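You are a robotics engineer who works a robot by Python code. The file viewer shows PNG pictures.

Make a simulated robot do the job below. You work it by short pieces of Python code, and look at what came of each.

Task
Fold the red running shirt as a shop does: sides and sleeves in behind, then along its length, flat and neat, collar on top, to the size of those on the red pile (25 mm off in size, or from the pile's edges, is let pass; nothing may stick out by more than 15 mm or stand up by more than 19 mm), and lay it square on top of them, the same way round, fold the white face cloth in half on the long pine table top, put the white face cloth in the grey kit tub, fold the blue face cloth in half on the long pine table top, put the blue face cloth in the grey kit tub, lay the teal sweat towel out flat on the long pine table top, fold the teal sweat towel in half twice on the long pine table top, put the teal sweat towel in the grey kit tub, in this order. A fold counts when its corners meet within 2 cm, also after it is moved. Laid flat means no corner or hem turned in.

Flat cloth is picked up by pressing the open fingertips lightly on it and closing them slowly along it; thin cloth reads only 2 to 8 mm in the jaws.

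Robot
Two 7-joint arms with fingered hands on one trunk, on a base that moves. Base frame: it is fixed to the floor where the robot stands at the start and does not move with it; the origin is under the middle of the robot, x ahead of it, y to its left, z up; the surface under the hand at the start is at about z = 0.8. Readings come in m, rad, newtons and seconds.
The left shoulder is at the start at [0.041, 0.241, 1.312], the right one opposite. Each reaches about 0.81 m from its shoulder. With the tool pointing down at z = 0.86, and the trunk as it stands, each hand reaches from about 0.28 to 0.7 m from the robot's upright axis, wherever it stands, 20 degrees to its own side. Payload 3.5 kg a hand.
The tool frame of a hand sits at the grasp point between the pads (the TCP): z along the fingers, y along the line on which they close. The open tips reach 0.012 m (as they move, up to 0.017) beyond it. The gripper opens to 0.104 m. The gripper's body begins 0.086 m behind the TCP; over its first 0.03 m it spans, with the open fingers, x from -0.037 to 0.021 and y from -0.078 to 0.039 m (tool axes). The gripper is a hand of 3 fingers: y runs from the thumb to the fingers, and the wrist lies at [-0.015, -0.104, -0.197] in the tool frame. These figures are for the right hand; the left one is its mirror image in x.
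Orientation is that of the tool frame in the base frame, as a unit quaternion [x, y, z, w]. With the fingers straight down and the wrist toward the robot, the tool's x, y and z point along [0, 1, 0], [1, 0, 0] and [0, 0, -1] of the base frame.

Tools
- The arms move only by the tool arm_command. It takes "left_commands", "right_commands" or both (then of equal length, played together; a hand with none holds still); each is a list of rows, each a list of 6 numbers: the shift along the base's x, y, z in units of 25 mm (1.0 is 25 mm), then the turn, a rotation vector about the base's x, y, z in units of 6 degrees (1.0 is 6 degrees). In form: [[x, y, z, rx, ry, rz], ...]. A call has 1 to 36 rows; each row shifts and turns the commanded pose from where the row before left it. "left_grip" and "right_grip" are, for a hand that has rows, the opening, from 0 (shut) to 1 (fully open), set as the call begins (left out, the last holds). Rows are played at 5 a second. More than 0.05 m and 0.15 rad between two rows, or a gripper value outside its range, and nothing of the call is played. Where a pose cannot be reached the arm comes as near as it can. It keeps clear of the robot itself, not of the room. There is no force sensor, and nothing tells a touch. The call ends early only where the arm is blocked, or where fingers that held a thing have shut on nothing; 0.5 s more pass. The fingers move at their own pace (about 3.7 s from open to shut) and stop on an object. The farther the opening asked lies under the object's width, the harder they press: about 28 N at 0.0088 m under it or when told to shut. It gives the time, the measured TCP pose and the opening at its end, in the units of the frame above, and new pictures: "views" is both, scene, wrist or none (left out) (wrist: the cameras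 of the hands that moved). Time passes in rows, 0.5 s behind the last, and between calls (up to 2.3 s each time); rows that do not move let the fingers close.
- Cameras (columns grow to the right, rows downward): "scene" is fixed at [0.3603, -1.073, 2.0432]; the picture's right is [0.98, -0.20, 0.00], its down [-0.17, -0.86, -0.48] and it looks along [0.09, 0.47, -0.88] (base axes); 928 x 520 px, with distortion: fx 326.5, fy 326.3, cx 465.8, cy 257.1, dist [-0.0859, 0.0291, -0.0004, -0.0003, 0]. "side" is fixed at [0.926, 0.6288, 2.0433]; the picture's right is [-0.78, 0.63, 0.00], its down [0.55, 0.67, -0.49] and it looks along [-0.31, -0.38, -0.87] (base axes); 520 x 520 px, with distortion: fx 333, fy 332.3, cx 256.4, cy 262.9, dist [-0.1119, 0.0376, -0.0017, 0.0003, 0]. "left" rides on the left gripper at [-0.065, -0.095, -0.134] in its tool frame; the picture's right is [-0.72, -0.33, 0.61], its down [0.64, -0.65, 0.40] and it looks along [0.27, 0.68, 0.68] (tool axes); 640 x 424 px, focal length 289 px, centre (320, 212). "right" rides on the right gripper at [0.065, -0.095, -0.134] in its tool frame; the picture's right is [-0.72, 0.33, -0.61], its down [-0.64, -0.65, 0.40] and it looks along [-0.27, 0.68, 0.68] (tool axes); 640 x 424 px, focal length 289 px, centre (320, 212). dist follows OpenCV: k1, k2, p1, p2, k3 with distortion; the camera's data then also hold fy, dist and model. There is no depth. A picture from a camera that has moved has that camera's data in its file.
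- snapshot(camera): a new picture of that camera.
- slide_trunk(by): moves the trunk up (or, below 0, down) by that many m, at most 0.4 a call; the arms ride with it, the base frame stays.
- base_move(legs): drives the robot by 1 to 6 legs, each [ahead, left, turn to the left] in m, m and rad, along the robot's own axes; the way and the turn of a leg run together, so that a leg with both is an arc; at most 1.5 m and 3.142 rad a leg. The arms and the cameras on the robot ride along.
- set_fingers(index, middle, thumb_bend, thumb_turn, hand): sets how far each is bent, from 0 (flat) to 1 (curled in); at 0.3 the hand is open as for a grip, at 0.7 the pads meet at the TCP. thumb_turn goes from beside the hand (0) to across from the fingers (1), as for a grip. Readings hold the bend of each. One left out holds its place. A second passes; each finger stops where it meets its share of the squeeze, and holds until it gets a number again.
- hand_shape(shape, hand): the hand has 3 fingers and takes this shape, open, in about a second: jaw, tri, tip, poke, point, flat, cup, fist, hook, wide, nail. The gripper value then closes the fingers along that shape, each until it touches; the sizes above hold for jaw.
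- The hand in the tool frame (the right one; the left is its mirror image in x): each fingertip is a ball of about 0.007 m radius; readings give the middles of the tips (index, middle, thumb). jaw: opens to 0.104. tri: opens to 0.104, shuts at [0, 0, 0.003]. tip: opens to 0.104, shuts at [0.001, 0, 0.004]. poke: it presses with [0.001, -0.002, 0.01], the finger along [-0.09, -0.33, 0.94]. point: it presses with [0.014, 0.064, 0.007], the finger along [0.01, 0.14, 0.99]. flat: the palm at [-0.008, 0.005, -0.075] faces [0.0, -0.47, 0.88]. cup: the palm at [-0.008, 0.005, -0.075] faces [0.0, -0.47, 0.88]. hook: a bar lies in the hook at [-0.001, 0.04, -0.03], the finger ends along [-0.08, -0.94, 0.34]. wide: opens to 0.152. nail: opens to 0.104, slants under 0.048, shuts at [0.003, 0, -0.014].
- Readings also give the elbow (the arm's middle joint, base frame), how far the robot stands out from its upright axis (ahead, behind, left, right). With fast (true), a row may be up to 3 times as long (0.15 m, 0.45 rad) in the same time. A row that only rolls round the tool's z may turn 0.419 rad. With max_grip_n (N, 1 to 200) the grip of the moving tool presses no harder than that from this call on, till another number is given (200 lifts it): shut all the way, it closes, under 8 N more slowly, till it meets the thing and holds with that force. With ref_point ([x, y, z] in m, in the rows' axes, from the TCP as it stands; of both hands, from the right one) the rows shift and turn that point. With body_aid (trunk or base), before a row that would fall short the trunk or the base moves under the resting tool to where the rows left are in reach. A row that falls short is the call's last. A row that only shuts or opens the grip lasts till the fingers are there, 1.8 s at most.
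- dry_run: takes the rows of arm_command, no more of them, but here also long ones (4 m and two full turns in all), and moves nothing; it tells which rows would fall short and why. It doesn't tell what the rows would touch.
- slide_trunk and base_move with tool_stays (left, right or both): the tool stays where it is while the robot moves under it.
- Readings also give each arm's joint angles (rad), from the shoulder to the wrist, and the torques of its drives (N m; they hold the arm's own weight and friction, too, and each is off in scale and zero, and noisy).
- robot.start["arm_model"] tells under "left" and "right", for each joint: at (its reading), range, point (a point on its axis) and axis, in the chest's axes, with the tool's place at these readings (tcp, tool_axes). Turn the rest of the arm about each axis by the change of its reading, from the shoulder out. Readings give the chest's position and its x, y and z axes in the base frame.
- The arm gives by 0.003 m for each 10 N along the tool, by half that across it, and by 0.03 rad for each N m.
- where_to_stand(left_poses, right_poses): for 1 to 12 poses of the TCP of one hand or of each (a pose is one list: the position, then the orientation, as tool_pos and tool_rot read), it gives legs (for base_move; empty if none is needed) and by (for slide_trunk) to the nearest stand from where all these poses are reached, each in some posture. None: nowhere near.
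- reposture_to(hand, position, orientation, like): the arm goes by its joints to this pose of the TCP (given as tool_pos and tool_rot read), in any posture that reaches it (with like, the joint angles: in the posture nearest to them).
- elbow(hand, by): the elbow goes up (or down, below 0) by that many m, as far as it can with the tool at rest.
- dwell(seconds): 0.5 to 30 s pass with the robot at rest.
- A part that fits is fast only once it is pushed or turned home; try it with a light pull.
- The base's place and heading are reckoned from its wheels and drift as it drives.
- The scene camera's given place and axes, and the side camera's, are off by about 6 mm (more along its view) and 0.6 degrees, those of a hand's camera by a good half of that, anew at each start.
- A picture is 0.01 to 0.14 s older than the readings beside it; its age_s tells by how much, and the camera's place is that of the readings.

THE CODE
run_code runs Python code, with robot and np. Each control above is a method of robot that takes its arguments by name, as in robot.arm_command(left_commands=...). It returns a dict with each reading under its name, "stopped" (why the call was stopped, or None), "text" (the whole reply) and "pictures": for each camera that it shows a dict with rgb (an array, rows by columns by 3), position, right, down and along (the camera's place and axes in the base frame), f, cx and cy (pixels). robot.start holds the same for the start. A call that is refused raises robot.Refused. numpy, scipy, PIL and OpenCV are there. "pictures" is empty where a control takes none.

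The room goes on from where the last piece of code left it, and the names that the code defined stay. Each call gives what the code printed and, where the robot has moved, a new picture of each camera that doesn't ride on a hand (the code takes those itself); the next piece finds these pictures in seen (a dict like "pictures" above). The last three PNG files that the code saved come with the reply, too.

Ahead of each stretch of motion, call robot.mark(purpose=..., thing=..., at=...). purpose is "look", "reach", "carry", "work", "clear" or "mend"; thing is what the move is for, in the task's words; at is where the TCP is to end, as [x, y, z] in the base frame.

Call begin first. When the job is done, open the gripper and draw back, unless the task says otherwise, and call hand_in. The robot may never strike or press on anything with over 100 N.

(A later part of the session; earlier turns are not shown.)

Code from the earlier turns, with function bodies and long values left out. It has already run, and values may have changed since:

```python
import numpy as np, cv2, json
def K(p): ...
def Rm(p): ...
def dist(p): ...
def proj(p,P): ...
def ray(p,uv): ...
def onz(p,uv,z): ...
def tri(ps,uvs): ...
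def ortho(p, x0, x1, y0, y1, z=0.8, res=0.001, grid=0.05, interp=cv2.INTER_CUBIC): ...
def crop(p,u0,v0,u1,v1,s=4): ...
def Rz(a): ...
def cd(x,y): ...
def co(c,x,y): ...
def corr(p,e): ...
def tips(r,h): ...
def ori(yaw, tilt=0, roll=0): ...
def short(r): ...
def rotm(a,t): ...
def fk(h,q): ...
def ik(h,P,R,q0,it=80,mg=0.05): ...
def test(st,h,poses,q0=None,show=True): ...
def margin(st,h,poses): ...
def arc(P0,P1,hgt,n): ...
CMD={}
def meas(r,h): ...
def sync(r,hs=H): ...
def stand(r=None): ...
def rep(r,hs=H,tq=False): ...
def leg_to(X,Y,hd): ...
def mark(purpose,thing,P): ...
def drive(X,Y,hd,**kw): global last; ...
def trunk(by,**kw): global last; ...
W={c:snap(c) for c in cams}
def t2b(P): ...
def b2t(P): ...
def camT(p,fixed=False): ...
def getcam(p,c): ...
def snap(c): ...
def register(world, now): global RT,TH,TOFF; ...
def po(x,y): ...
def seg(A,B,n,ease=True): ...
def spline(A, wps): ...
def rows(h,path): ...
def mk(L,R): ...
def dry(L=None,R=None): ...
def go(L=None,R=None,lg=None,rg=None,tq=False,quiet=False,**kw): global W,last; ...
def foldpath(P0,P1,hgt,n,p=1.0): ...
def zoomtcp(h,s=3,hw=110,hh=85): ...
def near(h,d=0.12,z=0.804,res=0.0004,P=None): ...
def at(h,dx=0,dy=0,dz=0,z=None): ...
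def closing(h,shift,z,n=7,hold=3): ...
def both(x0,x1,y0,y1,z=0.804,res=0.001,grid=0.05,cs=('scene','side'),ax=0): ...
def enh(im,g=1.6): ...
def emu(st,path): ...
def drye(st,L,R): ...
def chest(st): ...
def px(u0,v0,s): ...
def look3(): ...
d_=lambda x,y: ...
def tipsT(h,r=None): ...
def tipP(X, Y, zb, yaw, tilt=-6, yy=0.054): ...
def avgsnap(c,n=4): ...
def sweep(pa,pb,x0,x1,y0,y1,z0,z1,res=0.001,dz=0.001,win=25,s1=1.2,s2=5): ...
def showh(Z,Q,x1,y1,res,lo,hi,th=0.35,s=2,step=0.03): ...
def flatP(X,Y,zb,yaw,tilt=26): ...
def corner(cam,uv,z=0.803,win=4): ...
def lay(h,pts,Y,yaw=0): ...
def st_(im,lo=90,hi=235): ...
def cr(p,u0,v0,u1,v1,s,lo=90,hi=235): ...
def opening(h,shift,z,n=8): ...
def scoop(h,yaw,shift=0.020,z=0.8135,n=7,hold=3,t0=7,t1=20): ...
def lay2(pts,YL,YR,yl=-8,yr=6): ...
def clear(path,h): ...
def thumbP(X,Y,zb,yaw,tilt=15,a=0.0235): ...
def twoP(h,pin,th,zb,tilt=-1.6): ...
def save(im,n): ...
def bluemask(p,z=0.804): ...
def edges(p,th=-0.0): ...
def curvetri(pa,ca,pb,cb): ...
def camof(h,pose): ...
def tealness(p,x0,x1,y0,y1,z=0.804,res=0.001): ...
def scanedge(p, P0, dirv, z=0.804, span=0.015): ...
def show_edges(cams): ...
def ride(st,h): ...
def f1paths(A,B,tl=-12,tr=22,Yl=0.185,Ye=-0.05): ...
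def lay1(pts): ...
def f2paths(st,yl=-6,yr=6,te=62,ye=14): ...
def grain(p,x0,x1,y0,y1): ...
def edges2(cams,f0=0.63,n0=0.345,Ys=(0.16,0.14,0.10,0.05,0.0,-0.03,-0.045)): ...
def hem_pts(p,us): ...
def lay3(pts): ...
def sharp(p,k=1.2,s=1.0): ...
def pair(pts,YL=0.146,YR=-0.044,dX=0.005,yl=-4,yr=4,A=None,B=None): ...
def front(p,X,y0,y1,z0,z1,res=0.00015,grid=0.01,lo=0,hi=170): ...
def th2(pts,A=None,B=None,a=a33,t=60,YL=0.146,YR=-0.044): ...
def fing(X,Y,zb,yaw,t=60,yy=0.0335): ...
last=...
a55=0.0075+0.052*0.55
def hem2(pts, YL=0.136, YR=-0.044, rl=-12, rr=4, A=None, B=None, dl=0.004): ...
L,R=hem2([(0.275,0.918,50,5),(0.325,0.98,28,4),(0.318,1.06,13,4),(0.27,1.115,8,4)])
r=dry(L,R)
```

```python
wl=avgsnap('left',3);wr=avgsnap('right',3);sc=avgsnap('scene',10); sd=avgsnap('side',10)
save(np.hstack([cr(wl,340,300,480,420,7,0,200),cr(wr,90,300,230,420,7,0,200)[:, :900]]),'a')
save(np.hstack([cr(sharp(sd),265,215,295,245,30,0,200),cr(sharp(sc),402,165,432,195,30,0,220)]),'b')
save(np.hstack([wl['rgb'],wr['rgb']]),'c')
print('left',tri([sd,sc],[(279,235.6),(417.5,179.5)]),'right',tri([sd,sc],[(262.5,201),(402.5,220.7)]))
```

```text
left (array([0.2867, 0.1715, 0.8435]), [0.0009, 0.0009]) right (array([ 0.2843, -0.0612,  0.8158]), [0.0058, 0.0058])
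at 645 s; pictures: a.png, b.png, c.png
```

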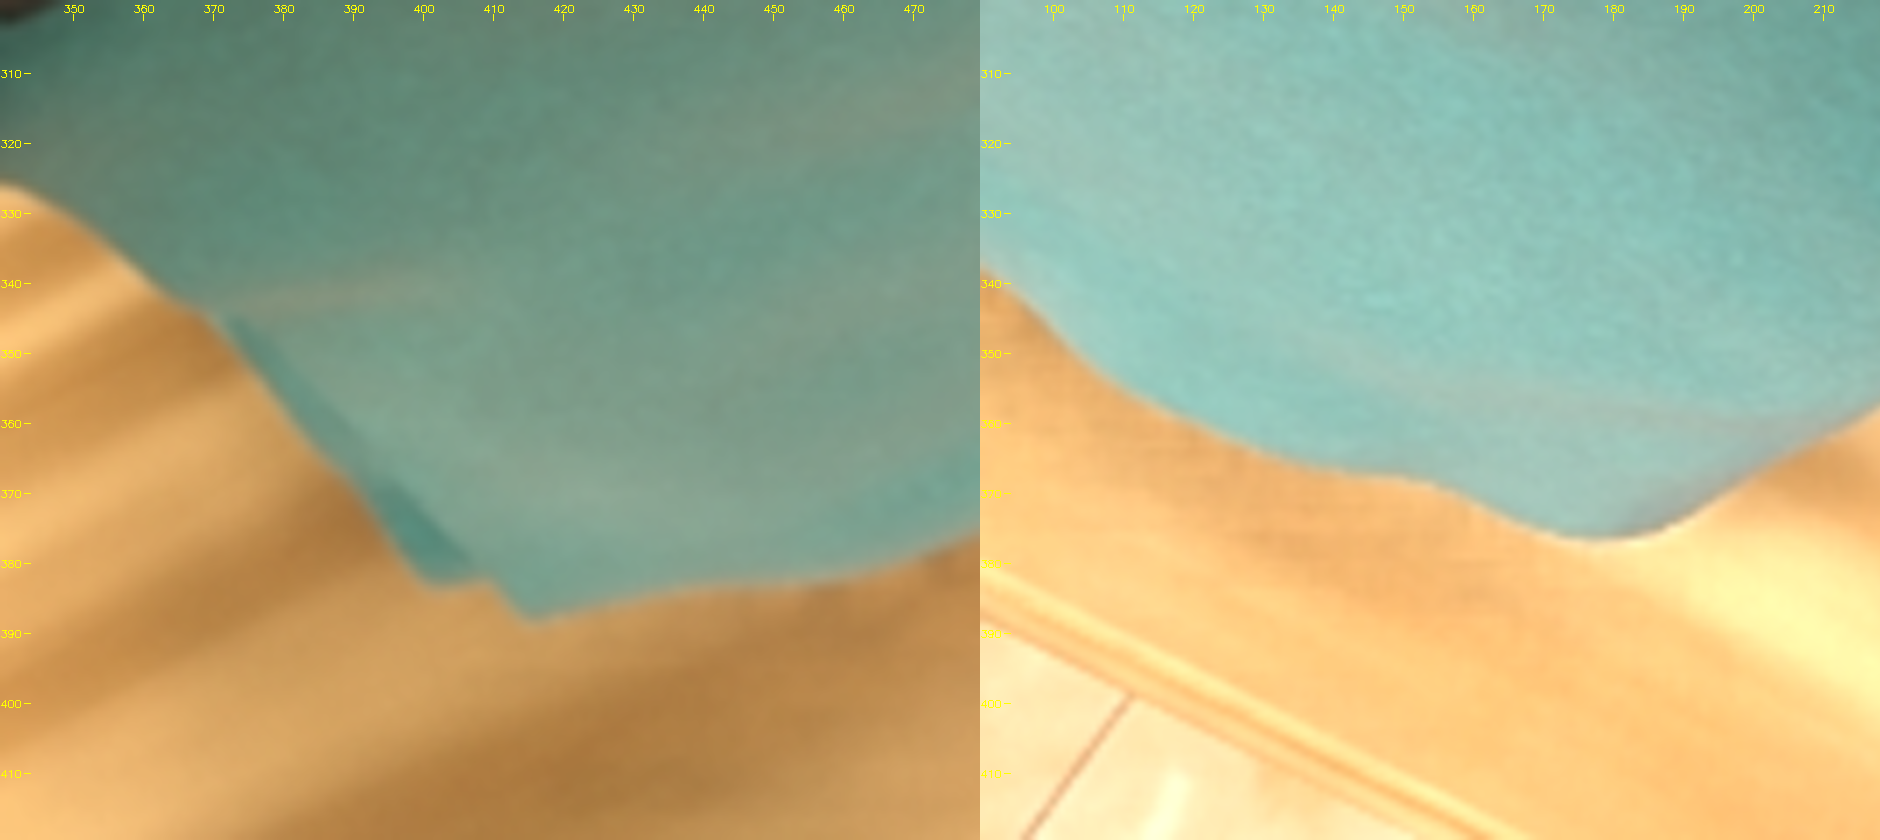

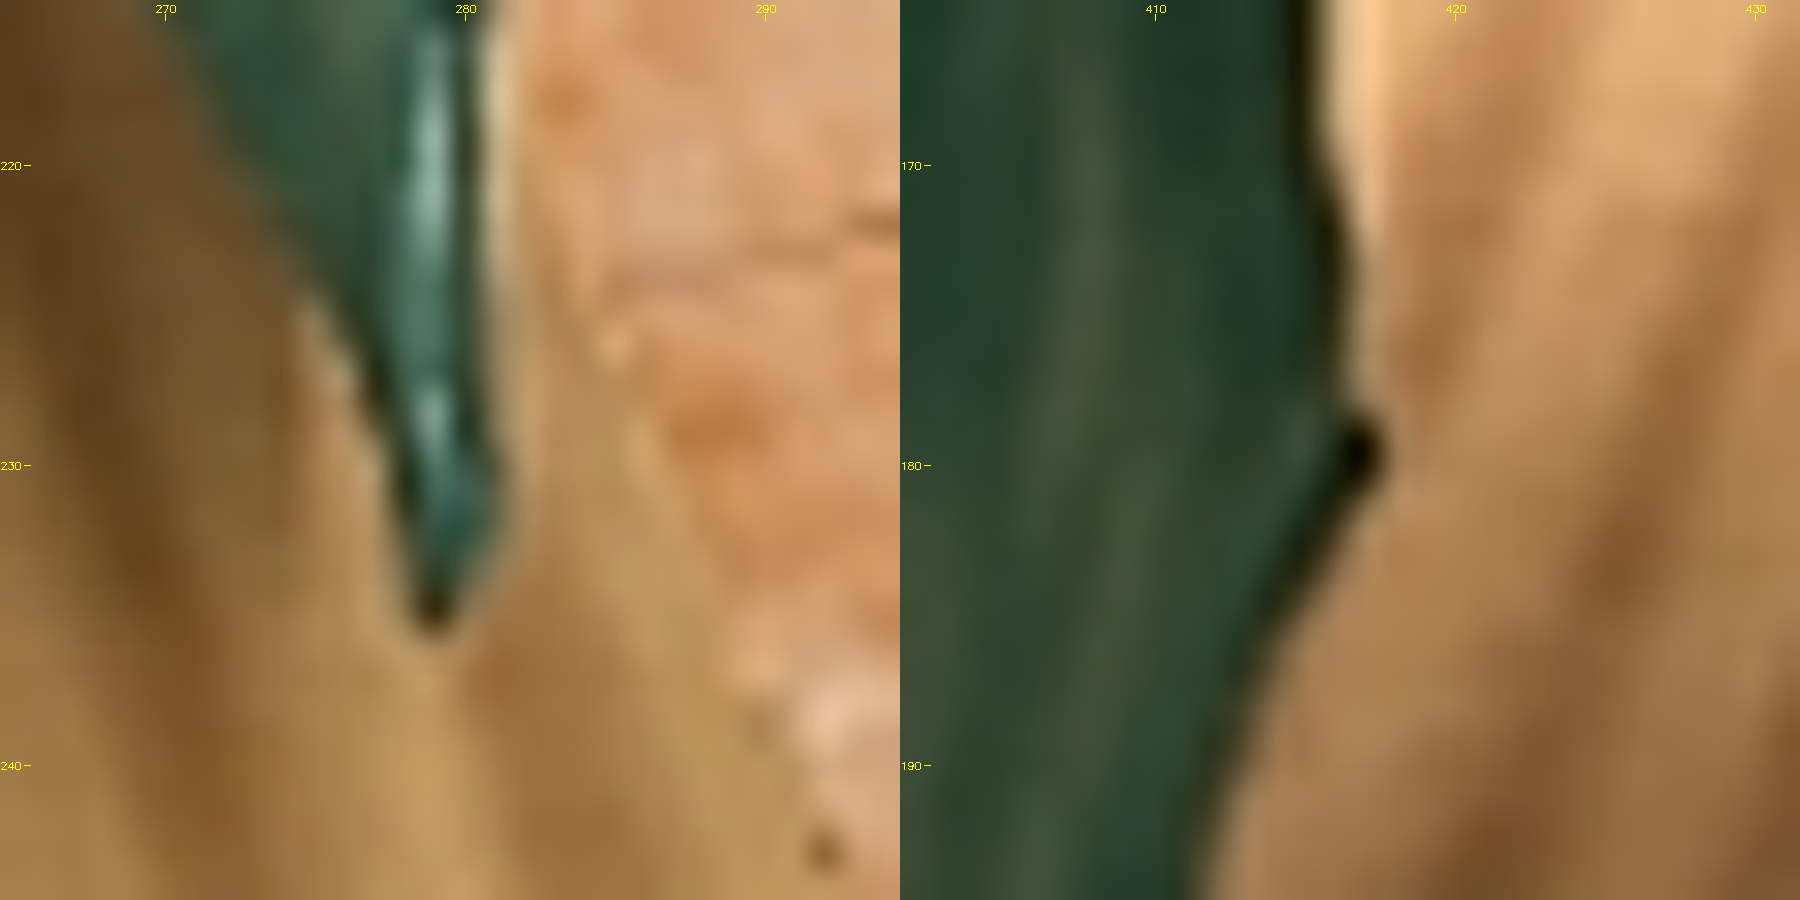

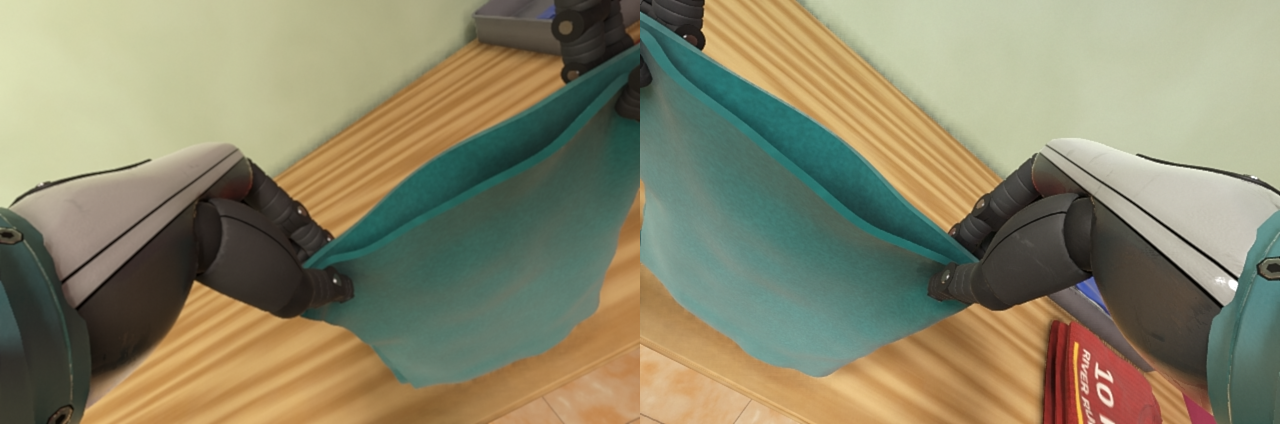

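```python
print('outer',tri([wl,sd],[(401,384),(279,235.3)]),tri([wl,sc],[(401,384),(416.8,178.3)]))
print('inner',tri([wl,sd],[(415.5,389),(280.7,233)]))
print('right',tri([wr,sc],[(180,377),(402.5,220.7)]))
for z in (0.83,0.84): print(z,onz(wl,(401,384),z),onz(wl,(415.5,389),z))
```

```text
outer (array([0.2851, 0.1742, 0.8484]), [0.0019, 0.0019]) (array([0.2837, 0.1753, 0.8471]), [0.0002, 0.0002])
inner (array([0.2738, 0.1619, 0.8448]), [0.0011, 0.0011])
right (array([ 0.2745, -0.0599,  0.8119]), [0.0029, 0.0029])
0.83 [[0.2894 0.1787 0.83  ]] [[0.2772 0.1648 0.83  ]]
0.84 [[0.2862 0.1768 0.84  ]] [[0.2743 0.1632 0.84  ]]
at 645 s; pictures: none, as the robot has not moved
```

```python
kw=dict(YL=0.140,YR=-0.046)
L,R=hem2([(0.208,1.10,-3,4),(0.200,1.04,-5,4),(0.29,1.015,-4,5),(0.388,0.968,2,6)],**kw)
r=dry(L,R);print(margin(stand(),'left',L),margin(stand(),'right',R))
if 'fall short' not in r['text']:
    mark('work','teal sweat towel',L[-1][0])
    go(L,R,views='wrist')
    wl=avgsnap('left',2);wr=avgsnap('right',2)
    save(np.hstack([wl['rgb'],wr['rgb']]),'a')
    sc=avgsnap('scene',8); sd=avgsnap('side',8)
    save(np.hstack([cr(sharp(sc),380,150,460,240,10,0,200),cr(sharp(sd),230,165,310,255,10,0,200)]),'b')
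    save(np.hstack([ortho(sc,0.18,0.48,-0.13,0.22,z=0.807,res=0.0004),ortho(sd,0.18,0.48,-0.13,0.22,z=0.807,res=0.0004)]),'c')
```

```text
every row is in reach
left fingertips at the last pose, as now bent (base frame): [[0.416, -0.008, 0.961], [0.423, 0.01, 0.957], [0.403, 0.004, 0.96]]
right fingertips at the last pose, as now bent (base frame): [[0.354, -0.169, 0.965], [0.347, -0.185, 0.961], [0.335, -0.168, 0.963]]
0.04122024423128662 0.05070572512454774
t 649.4 stopped None stand [-0.223  0.051  0.227 -0.188]
  left [0.389  0.1395 0.9636] d(mm) [ 0.8 -0.5 -0.4] drot [ 0.   0.1 -0.2] w 0.0 tipz [0.9544 0.9499 0.9517] q [ 1.66  0.57 -1.32  1.72  0.96 -1.31  1.21]
  right [ 0.389  -0.0452  0.9675] d(mm) [ 1.   0.8 -0.5] drot [ 0.3  0.4 -0.2] w 0.0 tipz [0.9573 0.9538 0.9551] q [ 1.78  0.53 -1.45  1.7   0.99 -1.37  1.22]
at 650 s; pictures: scene, side, a.png, b.png, c.png
```

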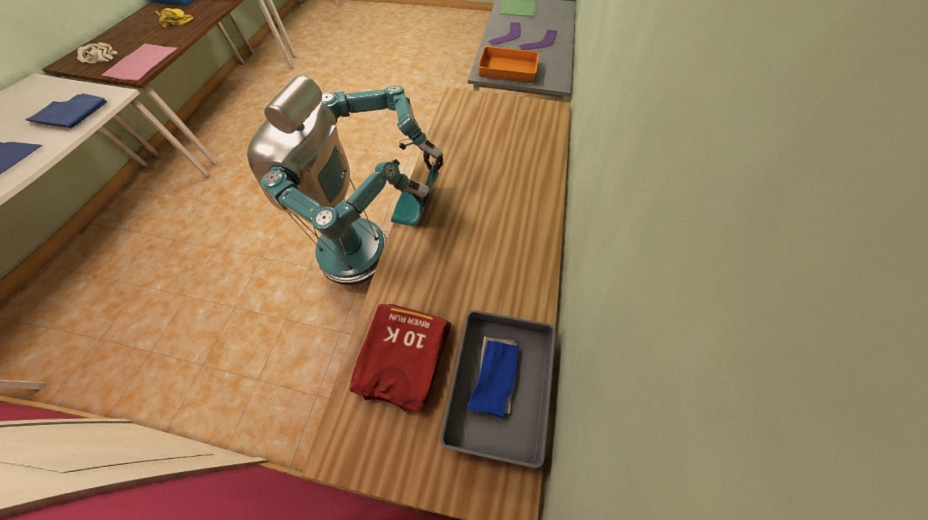

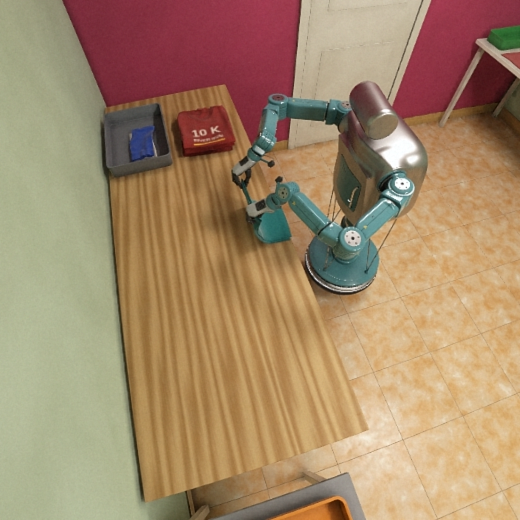

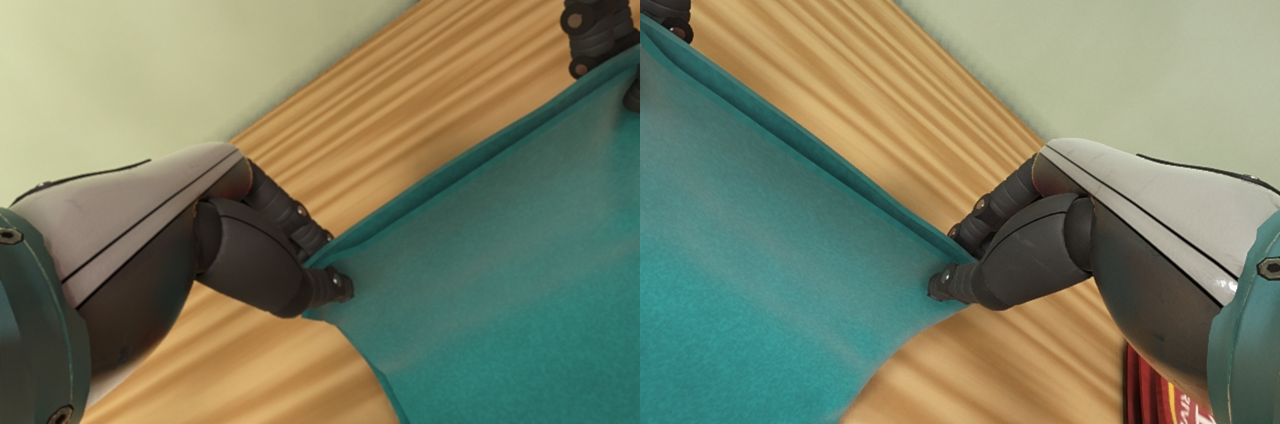

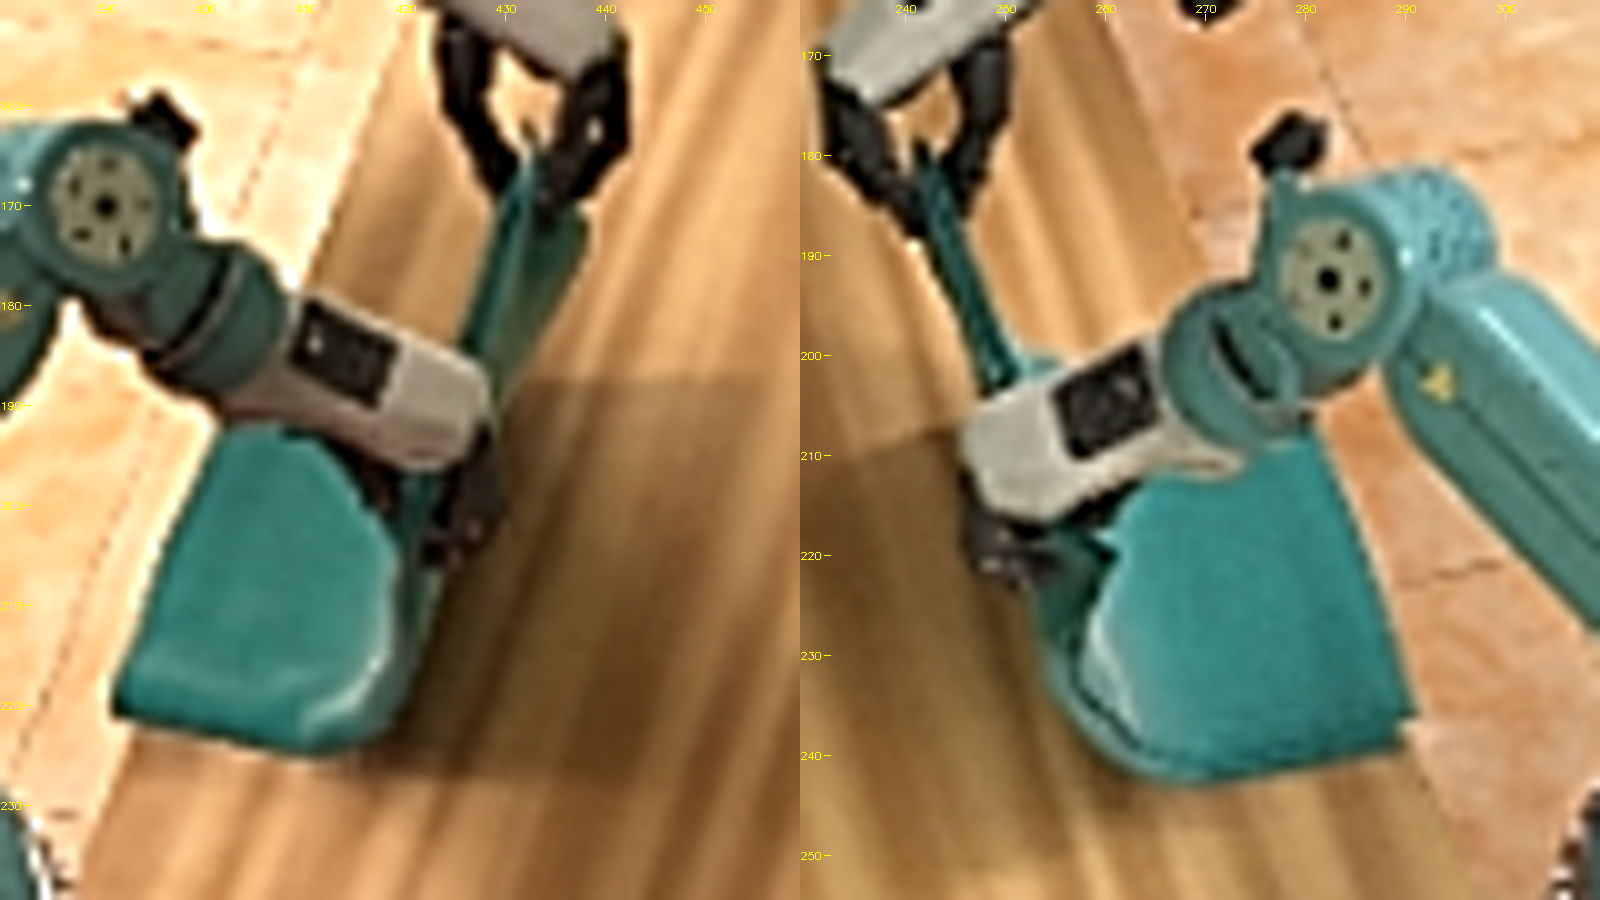

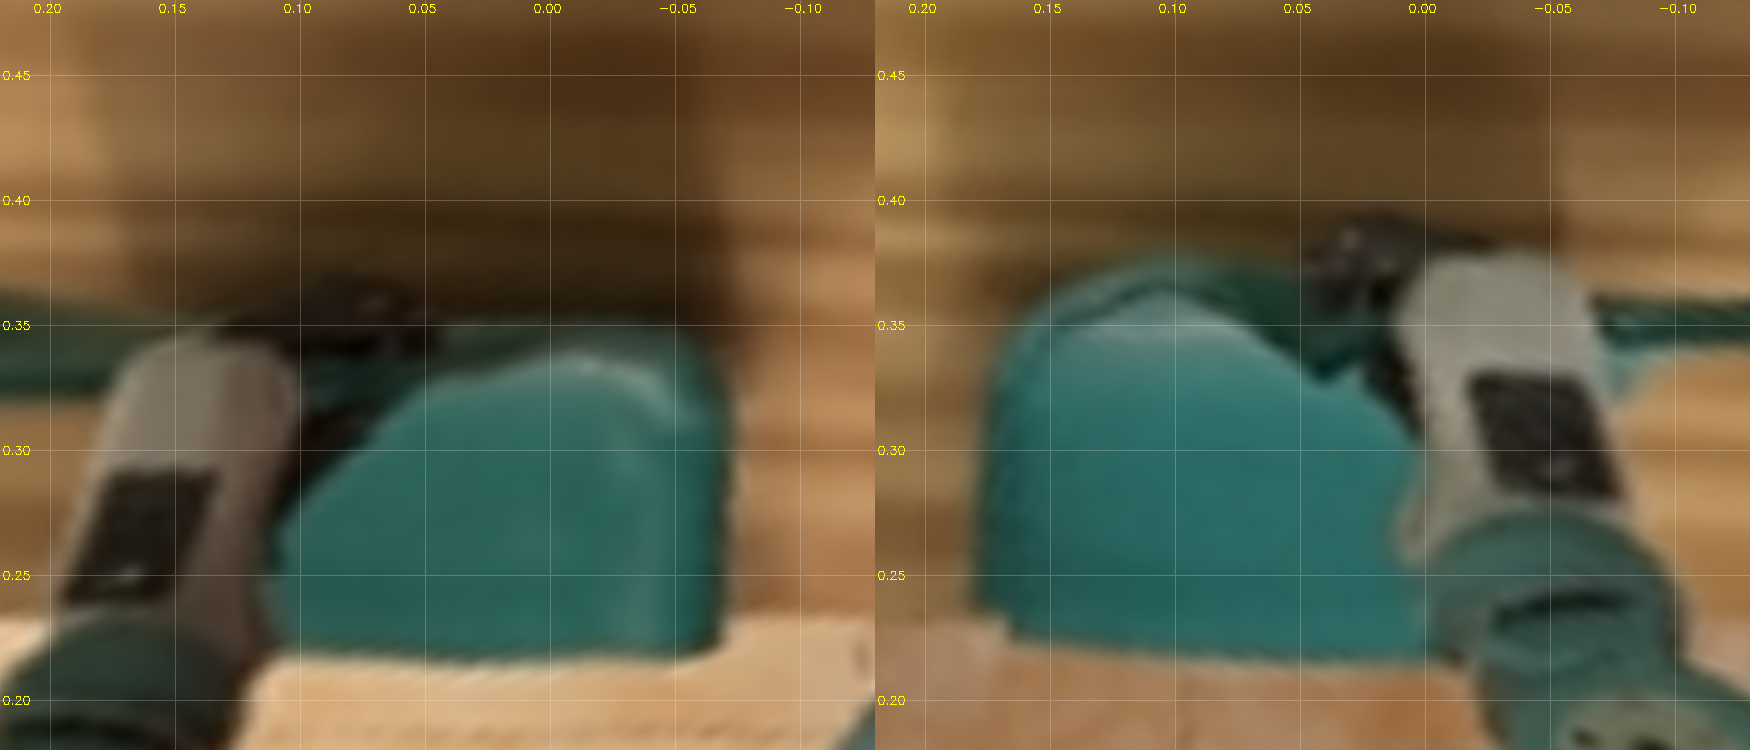

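```python
S=avgsnap('scene',3);D=avgsnap('side',3);Lc=snap('left');Rc_=snap('right')
save(np.hstack([cr(S,340,130,480,270,5),cr(D,205,140,345,280,5)]),'a')
save(np.hstack([Lc['rgb'],Rc_['rgb']]),'b')
```

```text
at 650 s; pictures: a.png, b.png
```

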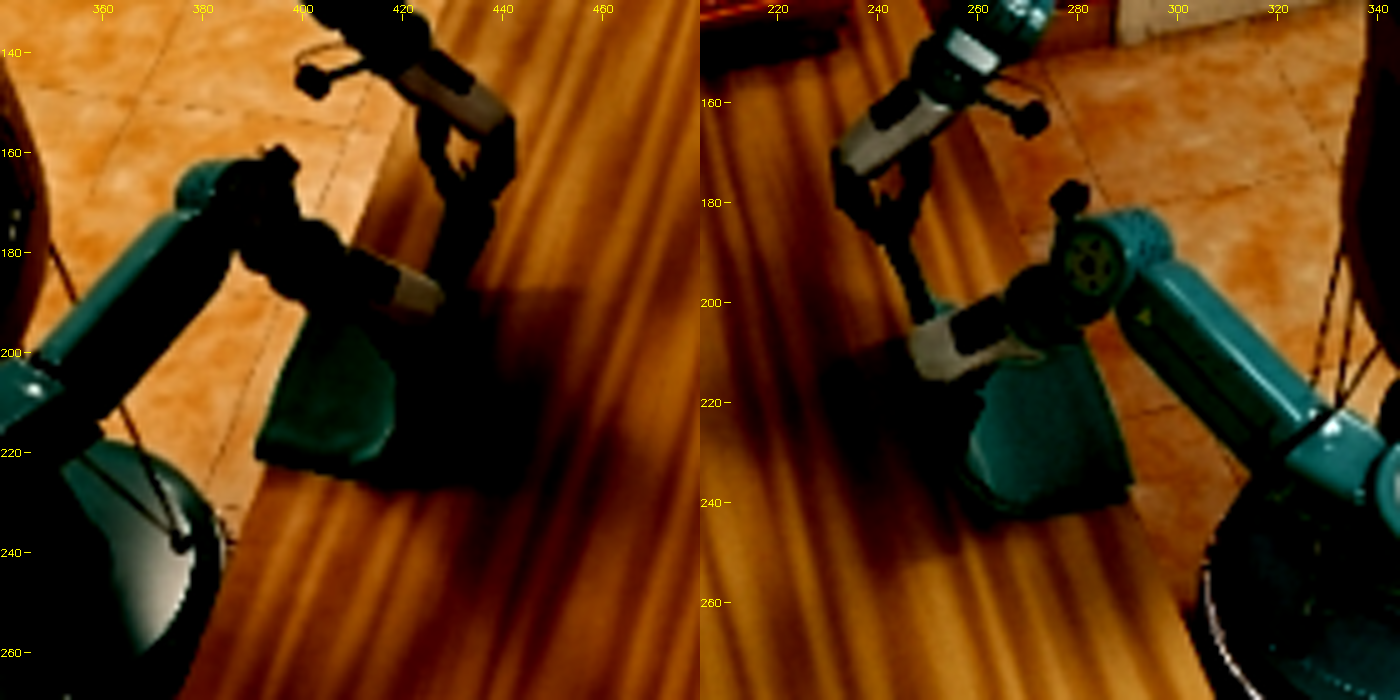

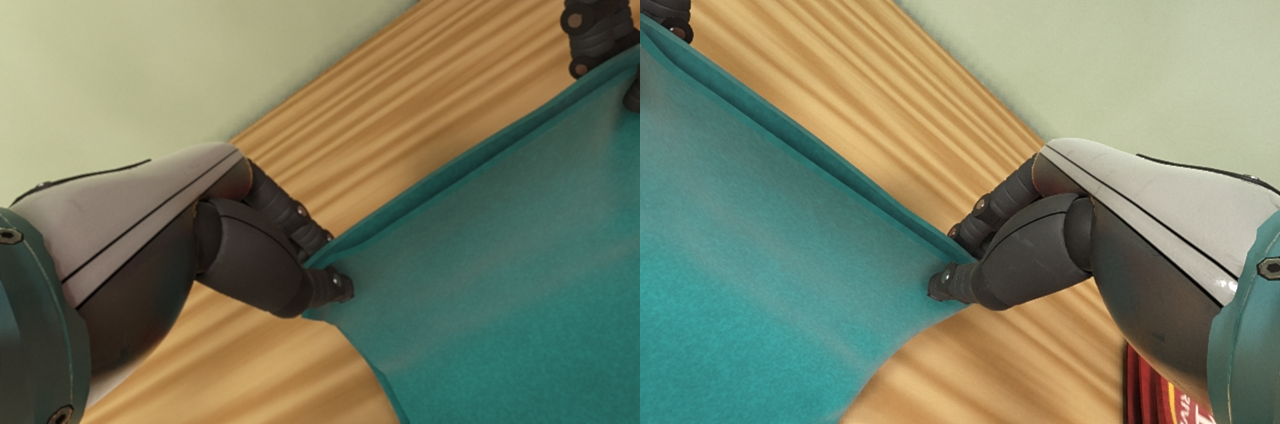

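```python
L,R=hem2([(0.418,0.968,2,5)],YL=0.140,YR=-0.046)
r=dry(L,R)
if 'fall short' not in r['text']:
    mark('work','teal sweat towel',L[-1][0])
    go(L,R,views='wrist')
    S=avgsnap('scene',3);D=avgsnap('side',3)
    save(np.hstack([cr(S,340,130,480,270,5,40,235),cr(D,205,140,345,280,5,40,235)]),'a')
    save(np.hstack([ortho(S,0.18,0.5,-0.12,0.24,0.806,0.0005),ortho(D,0.18,0.5,-0.12,0.24,0.806,0.0005)]),'b')
    save(np.hstack([W['left']['rgb'],W['right']['rgb']]),'c')
```

```text
every row is in reach
left fingertips at the last pose, as now bent (base frame): [[0.444, -0.019, 0.961], [0.451, -0.002, 0.957], [0.432, -0.008, 0.96]]
right fingertips at the last pose, as now bent (base frame): [[0.382, -0.181, 0.965], [0.375, -0.197, 0.961], [0.363, -0.179, 0.963]]
t 651.9 stopped None stand [-0.223  0.051  0.227 -0.185]
  left [0.419  0.1392 0.9636] d(mm) [ 0.9 -0.8 -0.4] drot [ 0.   0.1 -0.2] w 0.0 tipz [0.9544 0.9499 0.952 ] q [ 1.66  0.52 -1.33  1.57  0.98 -1.25  1.13]
  right [ 0.419  -0.0458  0.9677] d(mm) [ 1.   0.2 -0.3] drot [ 0.1  0.2 -0.2] w 0.0 tipz [0.9575 0.954  0.9553] q [ 1.76  0.48 -1.44  1.54  0.99 -1.32  1.14]
at 652 s; pictures: scene, side, a.png, b.png, c.png
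```

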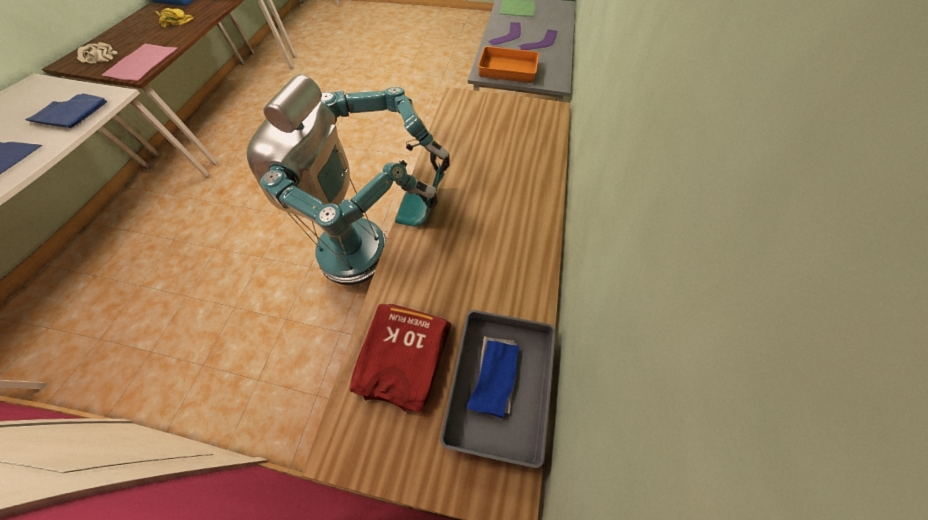

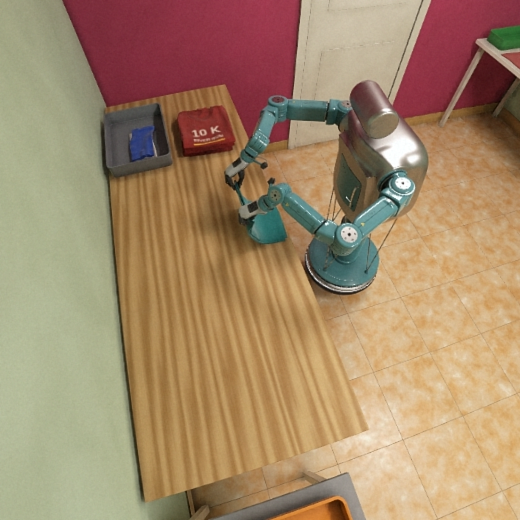

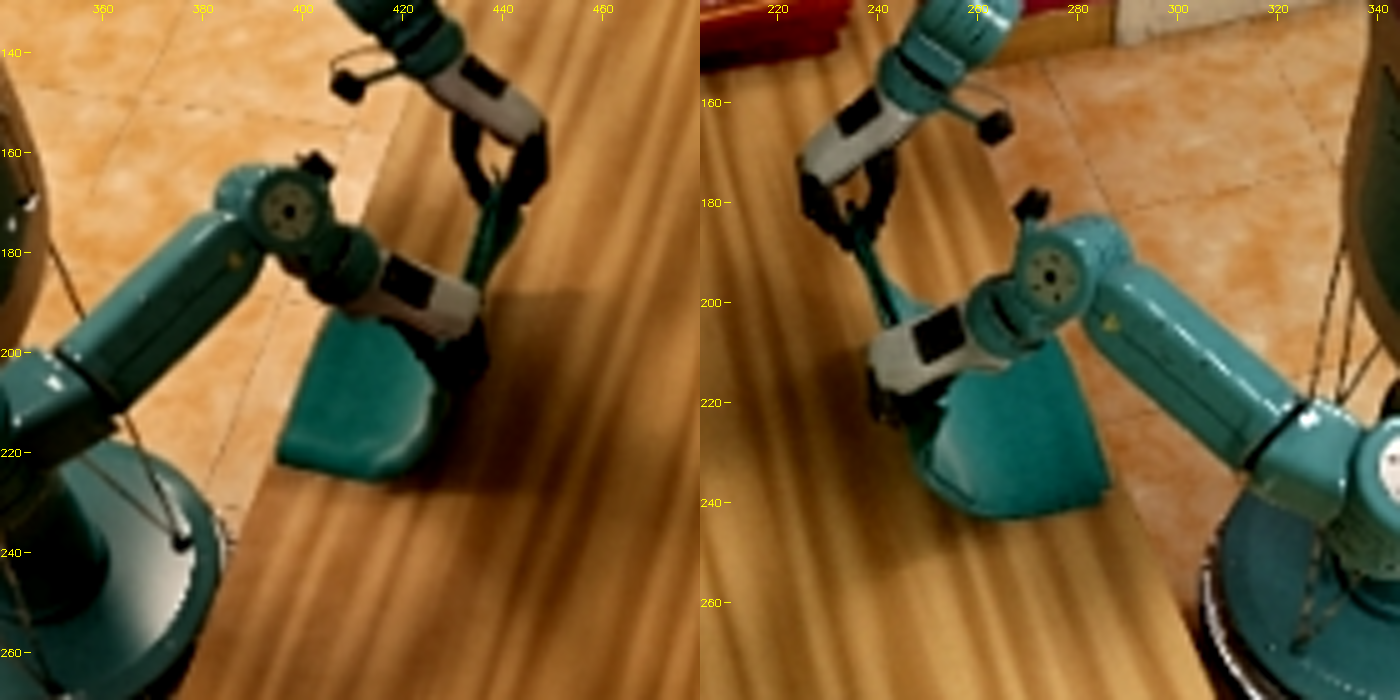

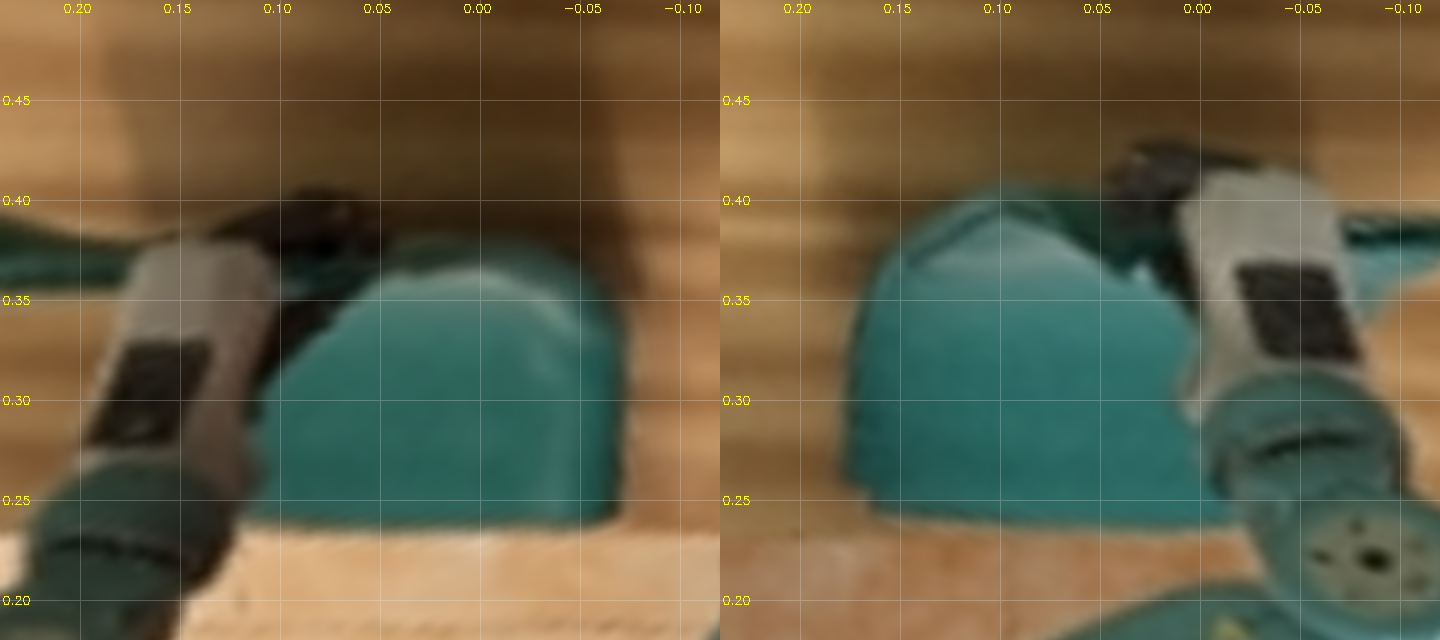

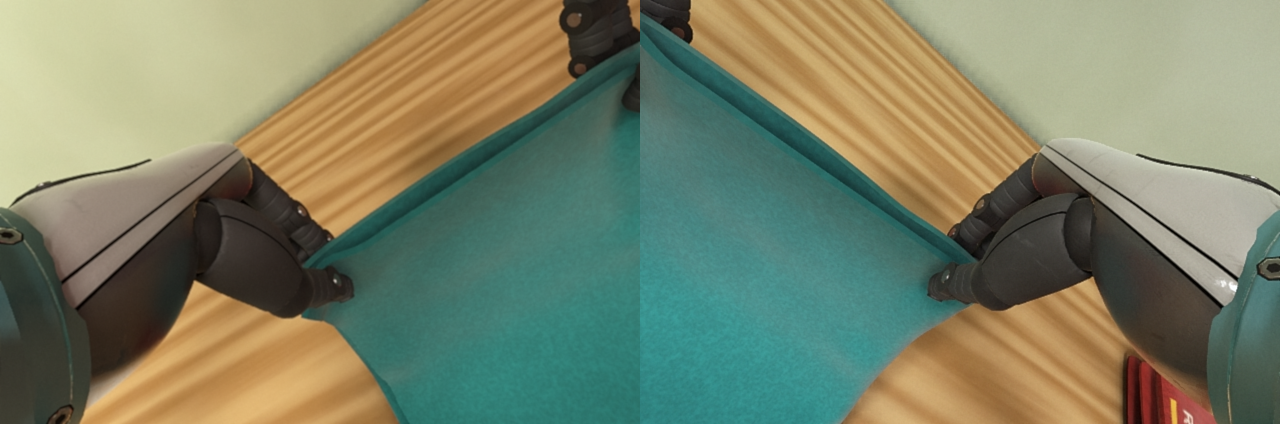

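```python
pts=[(0.416,0.932,8,4),(0.365,0.892,30,6),(0.318,0.862,48,5),(0.292,0.850,56,4)]
L,R=hem2(pts,YL=0.142,YR=-0.044)
# the lower hem lies a little askew: left about 1 cm farther than right
n=len(L)
L=[(P+np.array([0.005*(i+1)/n,0,0]),R_) for i,(P,R_) in enumerate(L)]
R=[(P+np.array([-0.003*(i+1)/n,0,0]),R_) for i,(P,R_) in enumerate(R)]
print(margin(stand(),'left',L),margin(stand(),'right',R))
r=dry(L,R)
if 'fall short' not in r['text']:
    mark('work','teal sweat towel',L[-1][0])
    go(L,R,views='wrist')
    S=avgsnap('scene',3);D=avgsnap('side',3)
    save(np.hstack([cr(S,340,130,480,270,5,40,235),cr(D,205,140,345,280,5,40,235)]),'a')
    save(np.hstack([ortho(S,0.18,0.5,-0.12,0.24,0.806,0.0005),ortho(D,0.18,0.5,-0.12,0.24,0.806,0.0005)]),'b')
    save(np.hstack([W['left']['rgb'],W['right']['rgb']]),'c')
```

```text
0.09413135252285215 0.08583589781499218
every row is in reach
left fingertips at the last pose, as now bent (base frame): [[0.337, 0.026, 0.848], [0.346, 0.042, 0.845], [0.332, 0.034, 0.834]]
right fingertips at the last pose, as now bent (base frame): [[0.264, -0.132, 0.851], [0.259, -0.149, 0.849], [0.253, -0.134, 0.836]]
t 656.4 stopped None stand [-0.223  0.051  0.227 -0.186]
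  left [0.3011 0.1414 0.8469] d(mm) [ 0.8 -0.6 -0.9] drot [ 0.1 -0.2 -0. ] w 0.0 tipz [0.84   0.8374 0.826 ] q [ 0.96  0.7  -1.64  2.06 -0.96 -1.32  1.91]
  right [ 0.2901 -0.0441  0.8497] d(mm) [ 1.1 -0.1 -0.3] drot [0.1 0.3 0.2] w 0.0 tipz [0.8441 0.8418 0.8295] q [ 1.21  0.58 -1.95  2.09 -0.8  -1.68  1.9 ]
at 656 s; pictures: scene, side, a.png, b.png, c.png
```

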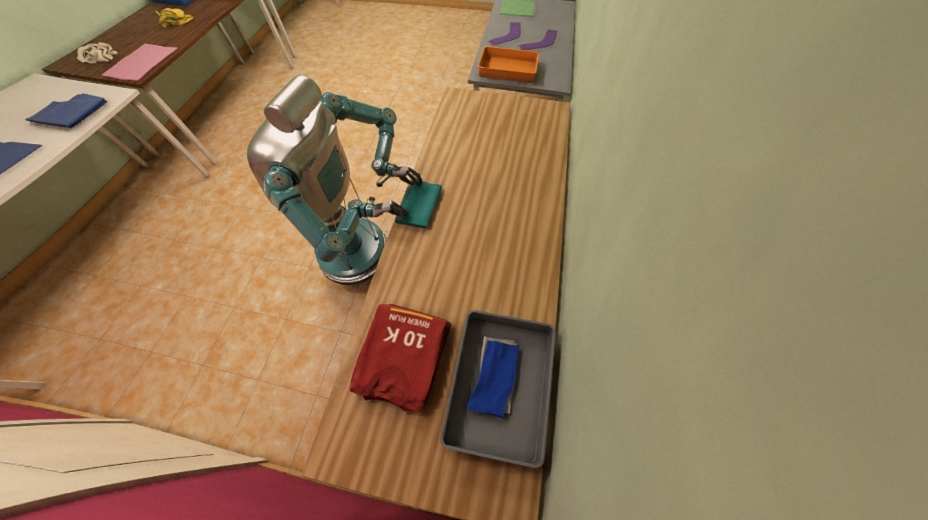

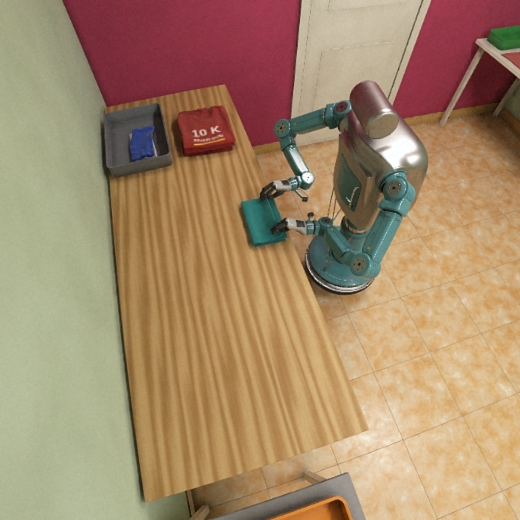

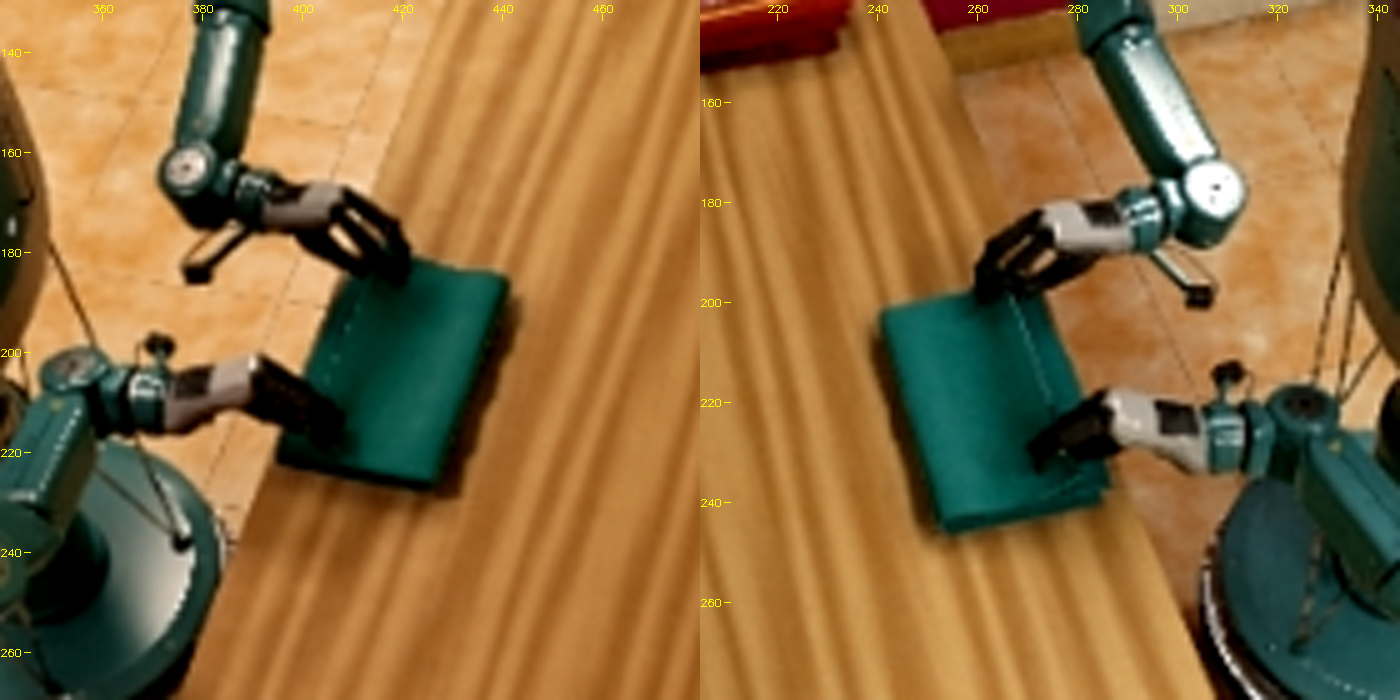

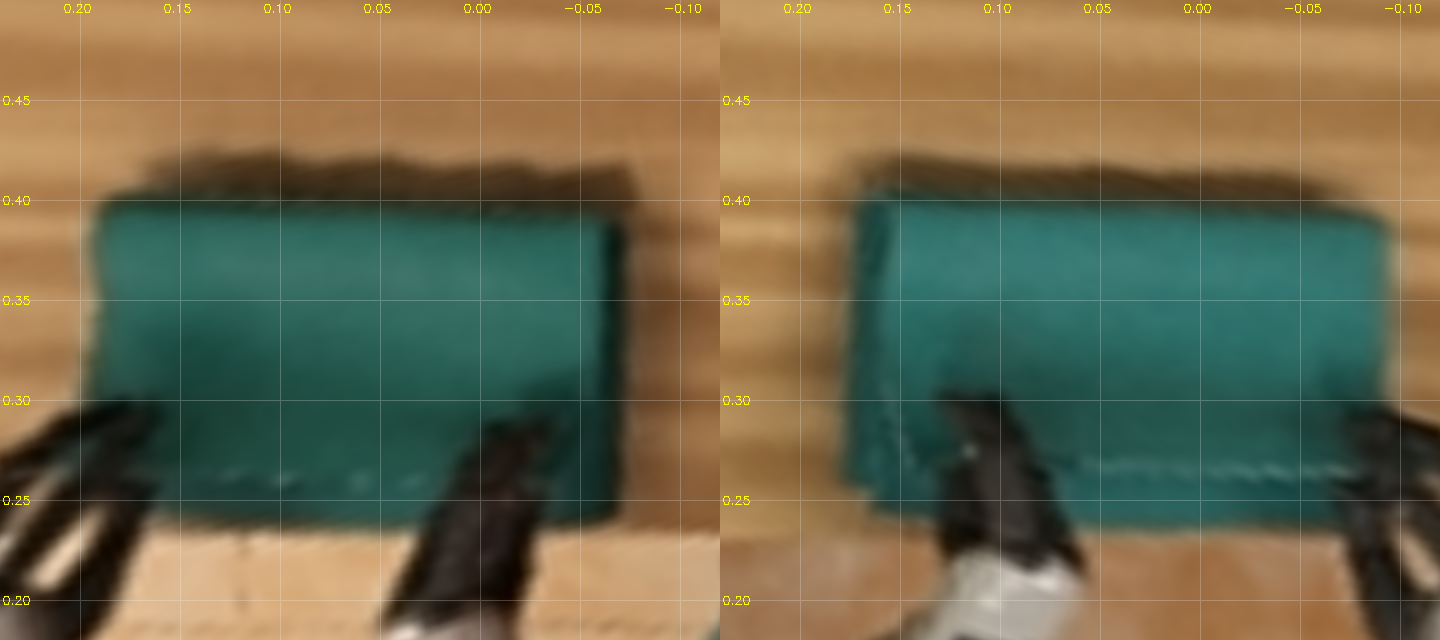

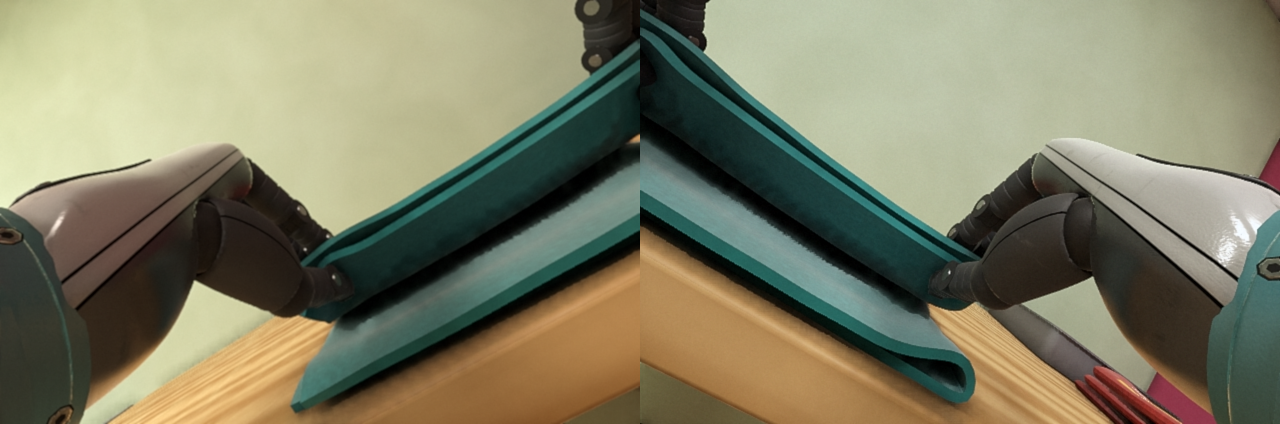

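```python
print(S['position'],D['position'],W['left']['position'],W['right']['position'])
D=avgsnap('side',8);S=avgsnap('scene',8)
Lc=avgsnap('left',3);Rc_=avgsnap('right',3)
save(np.hstack([cr(sharp(D),260,215,295,255,20,10,170),cr(sharp(S),388,200,423,240,20,10,170)]),'a')
save(np.hstack([cr(Lc,260,220,420,424,4,0,170),cr(Rc_,220,220,380,424,4,0,170)]),'b')
save(np.vstack([front(Lc,0.245,-0.02,0.2,0.79,0.87),front(Rc_,0.238,-0.1,0.12,0.79,0.87)]),'c')
```

```text
[ 0.7442 -0.8516  2.0441] [0.6101 0.9367 2.0419] [0.1255 0.1071 0.8485] [0.1237 0.0098 0.8496]
at 656 s; pictures: a.png, b.png, c.png
```

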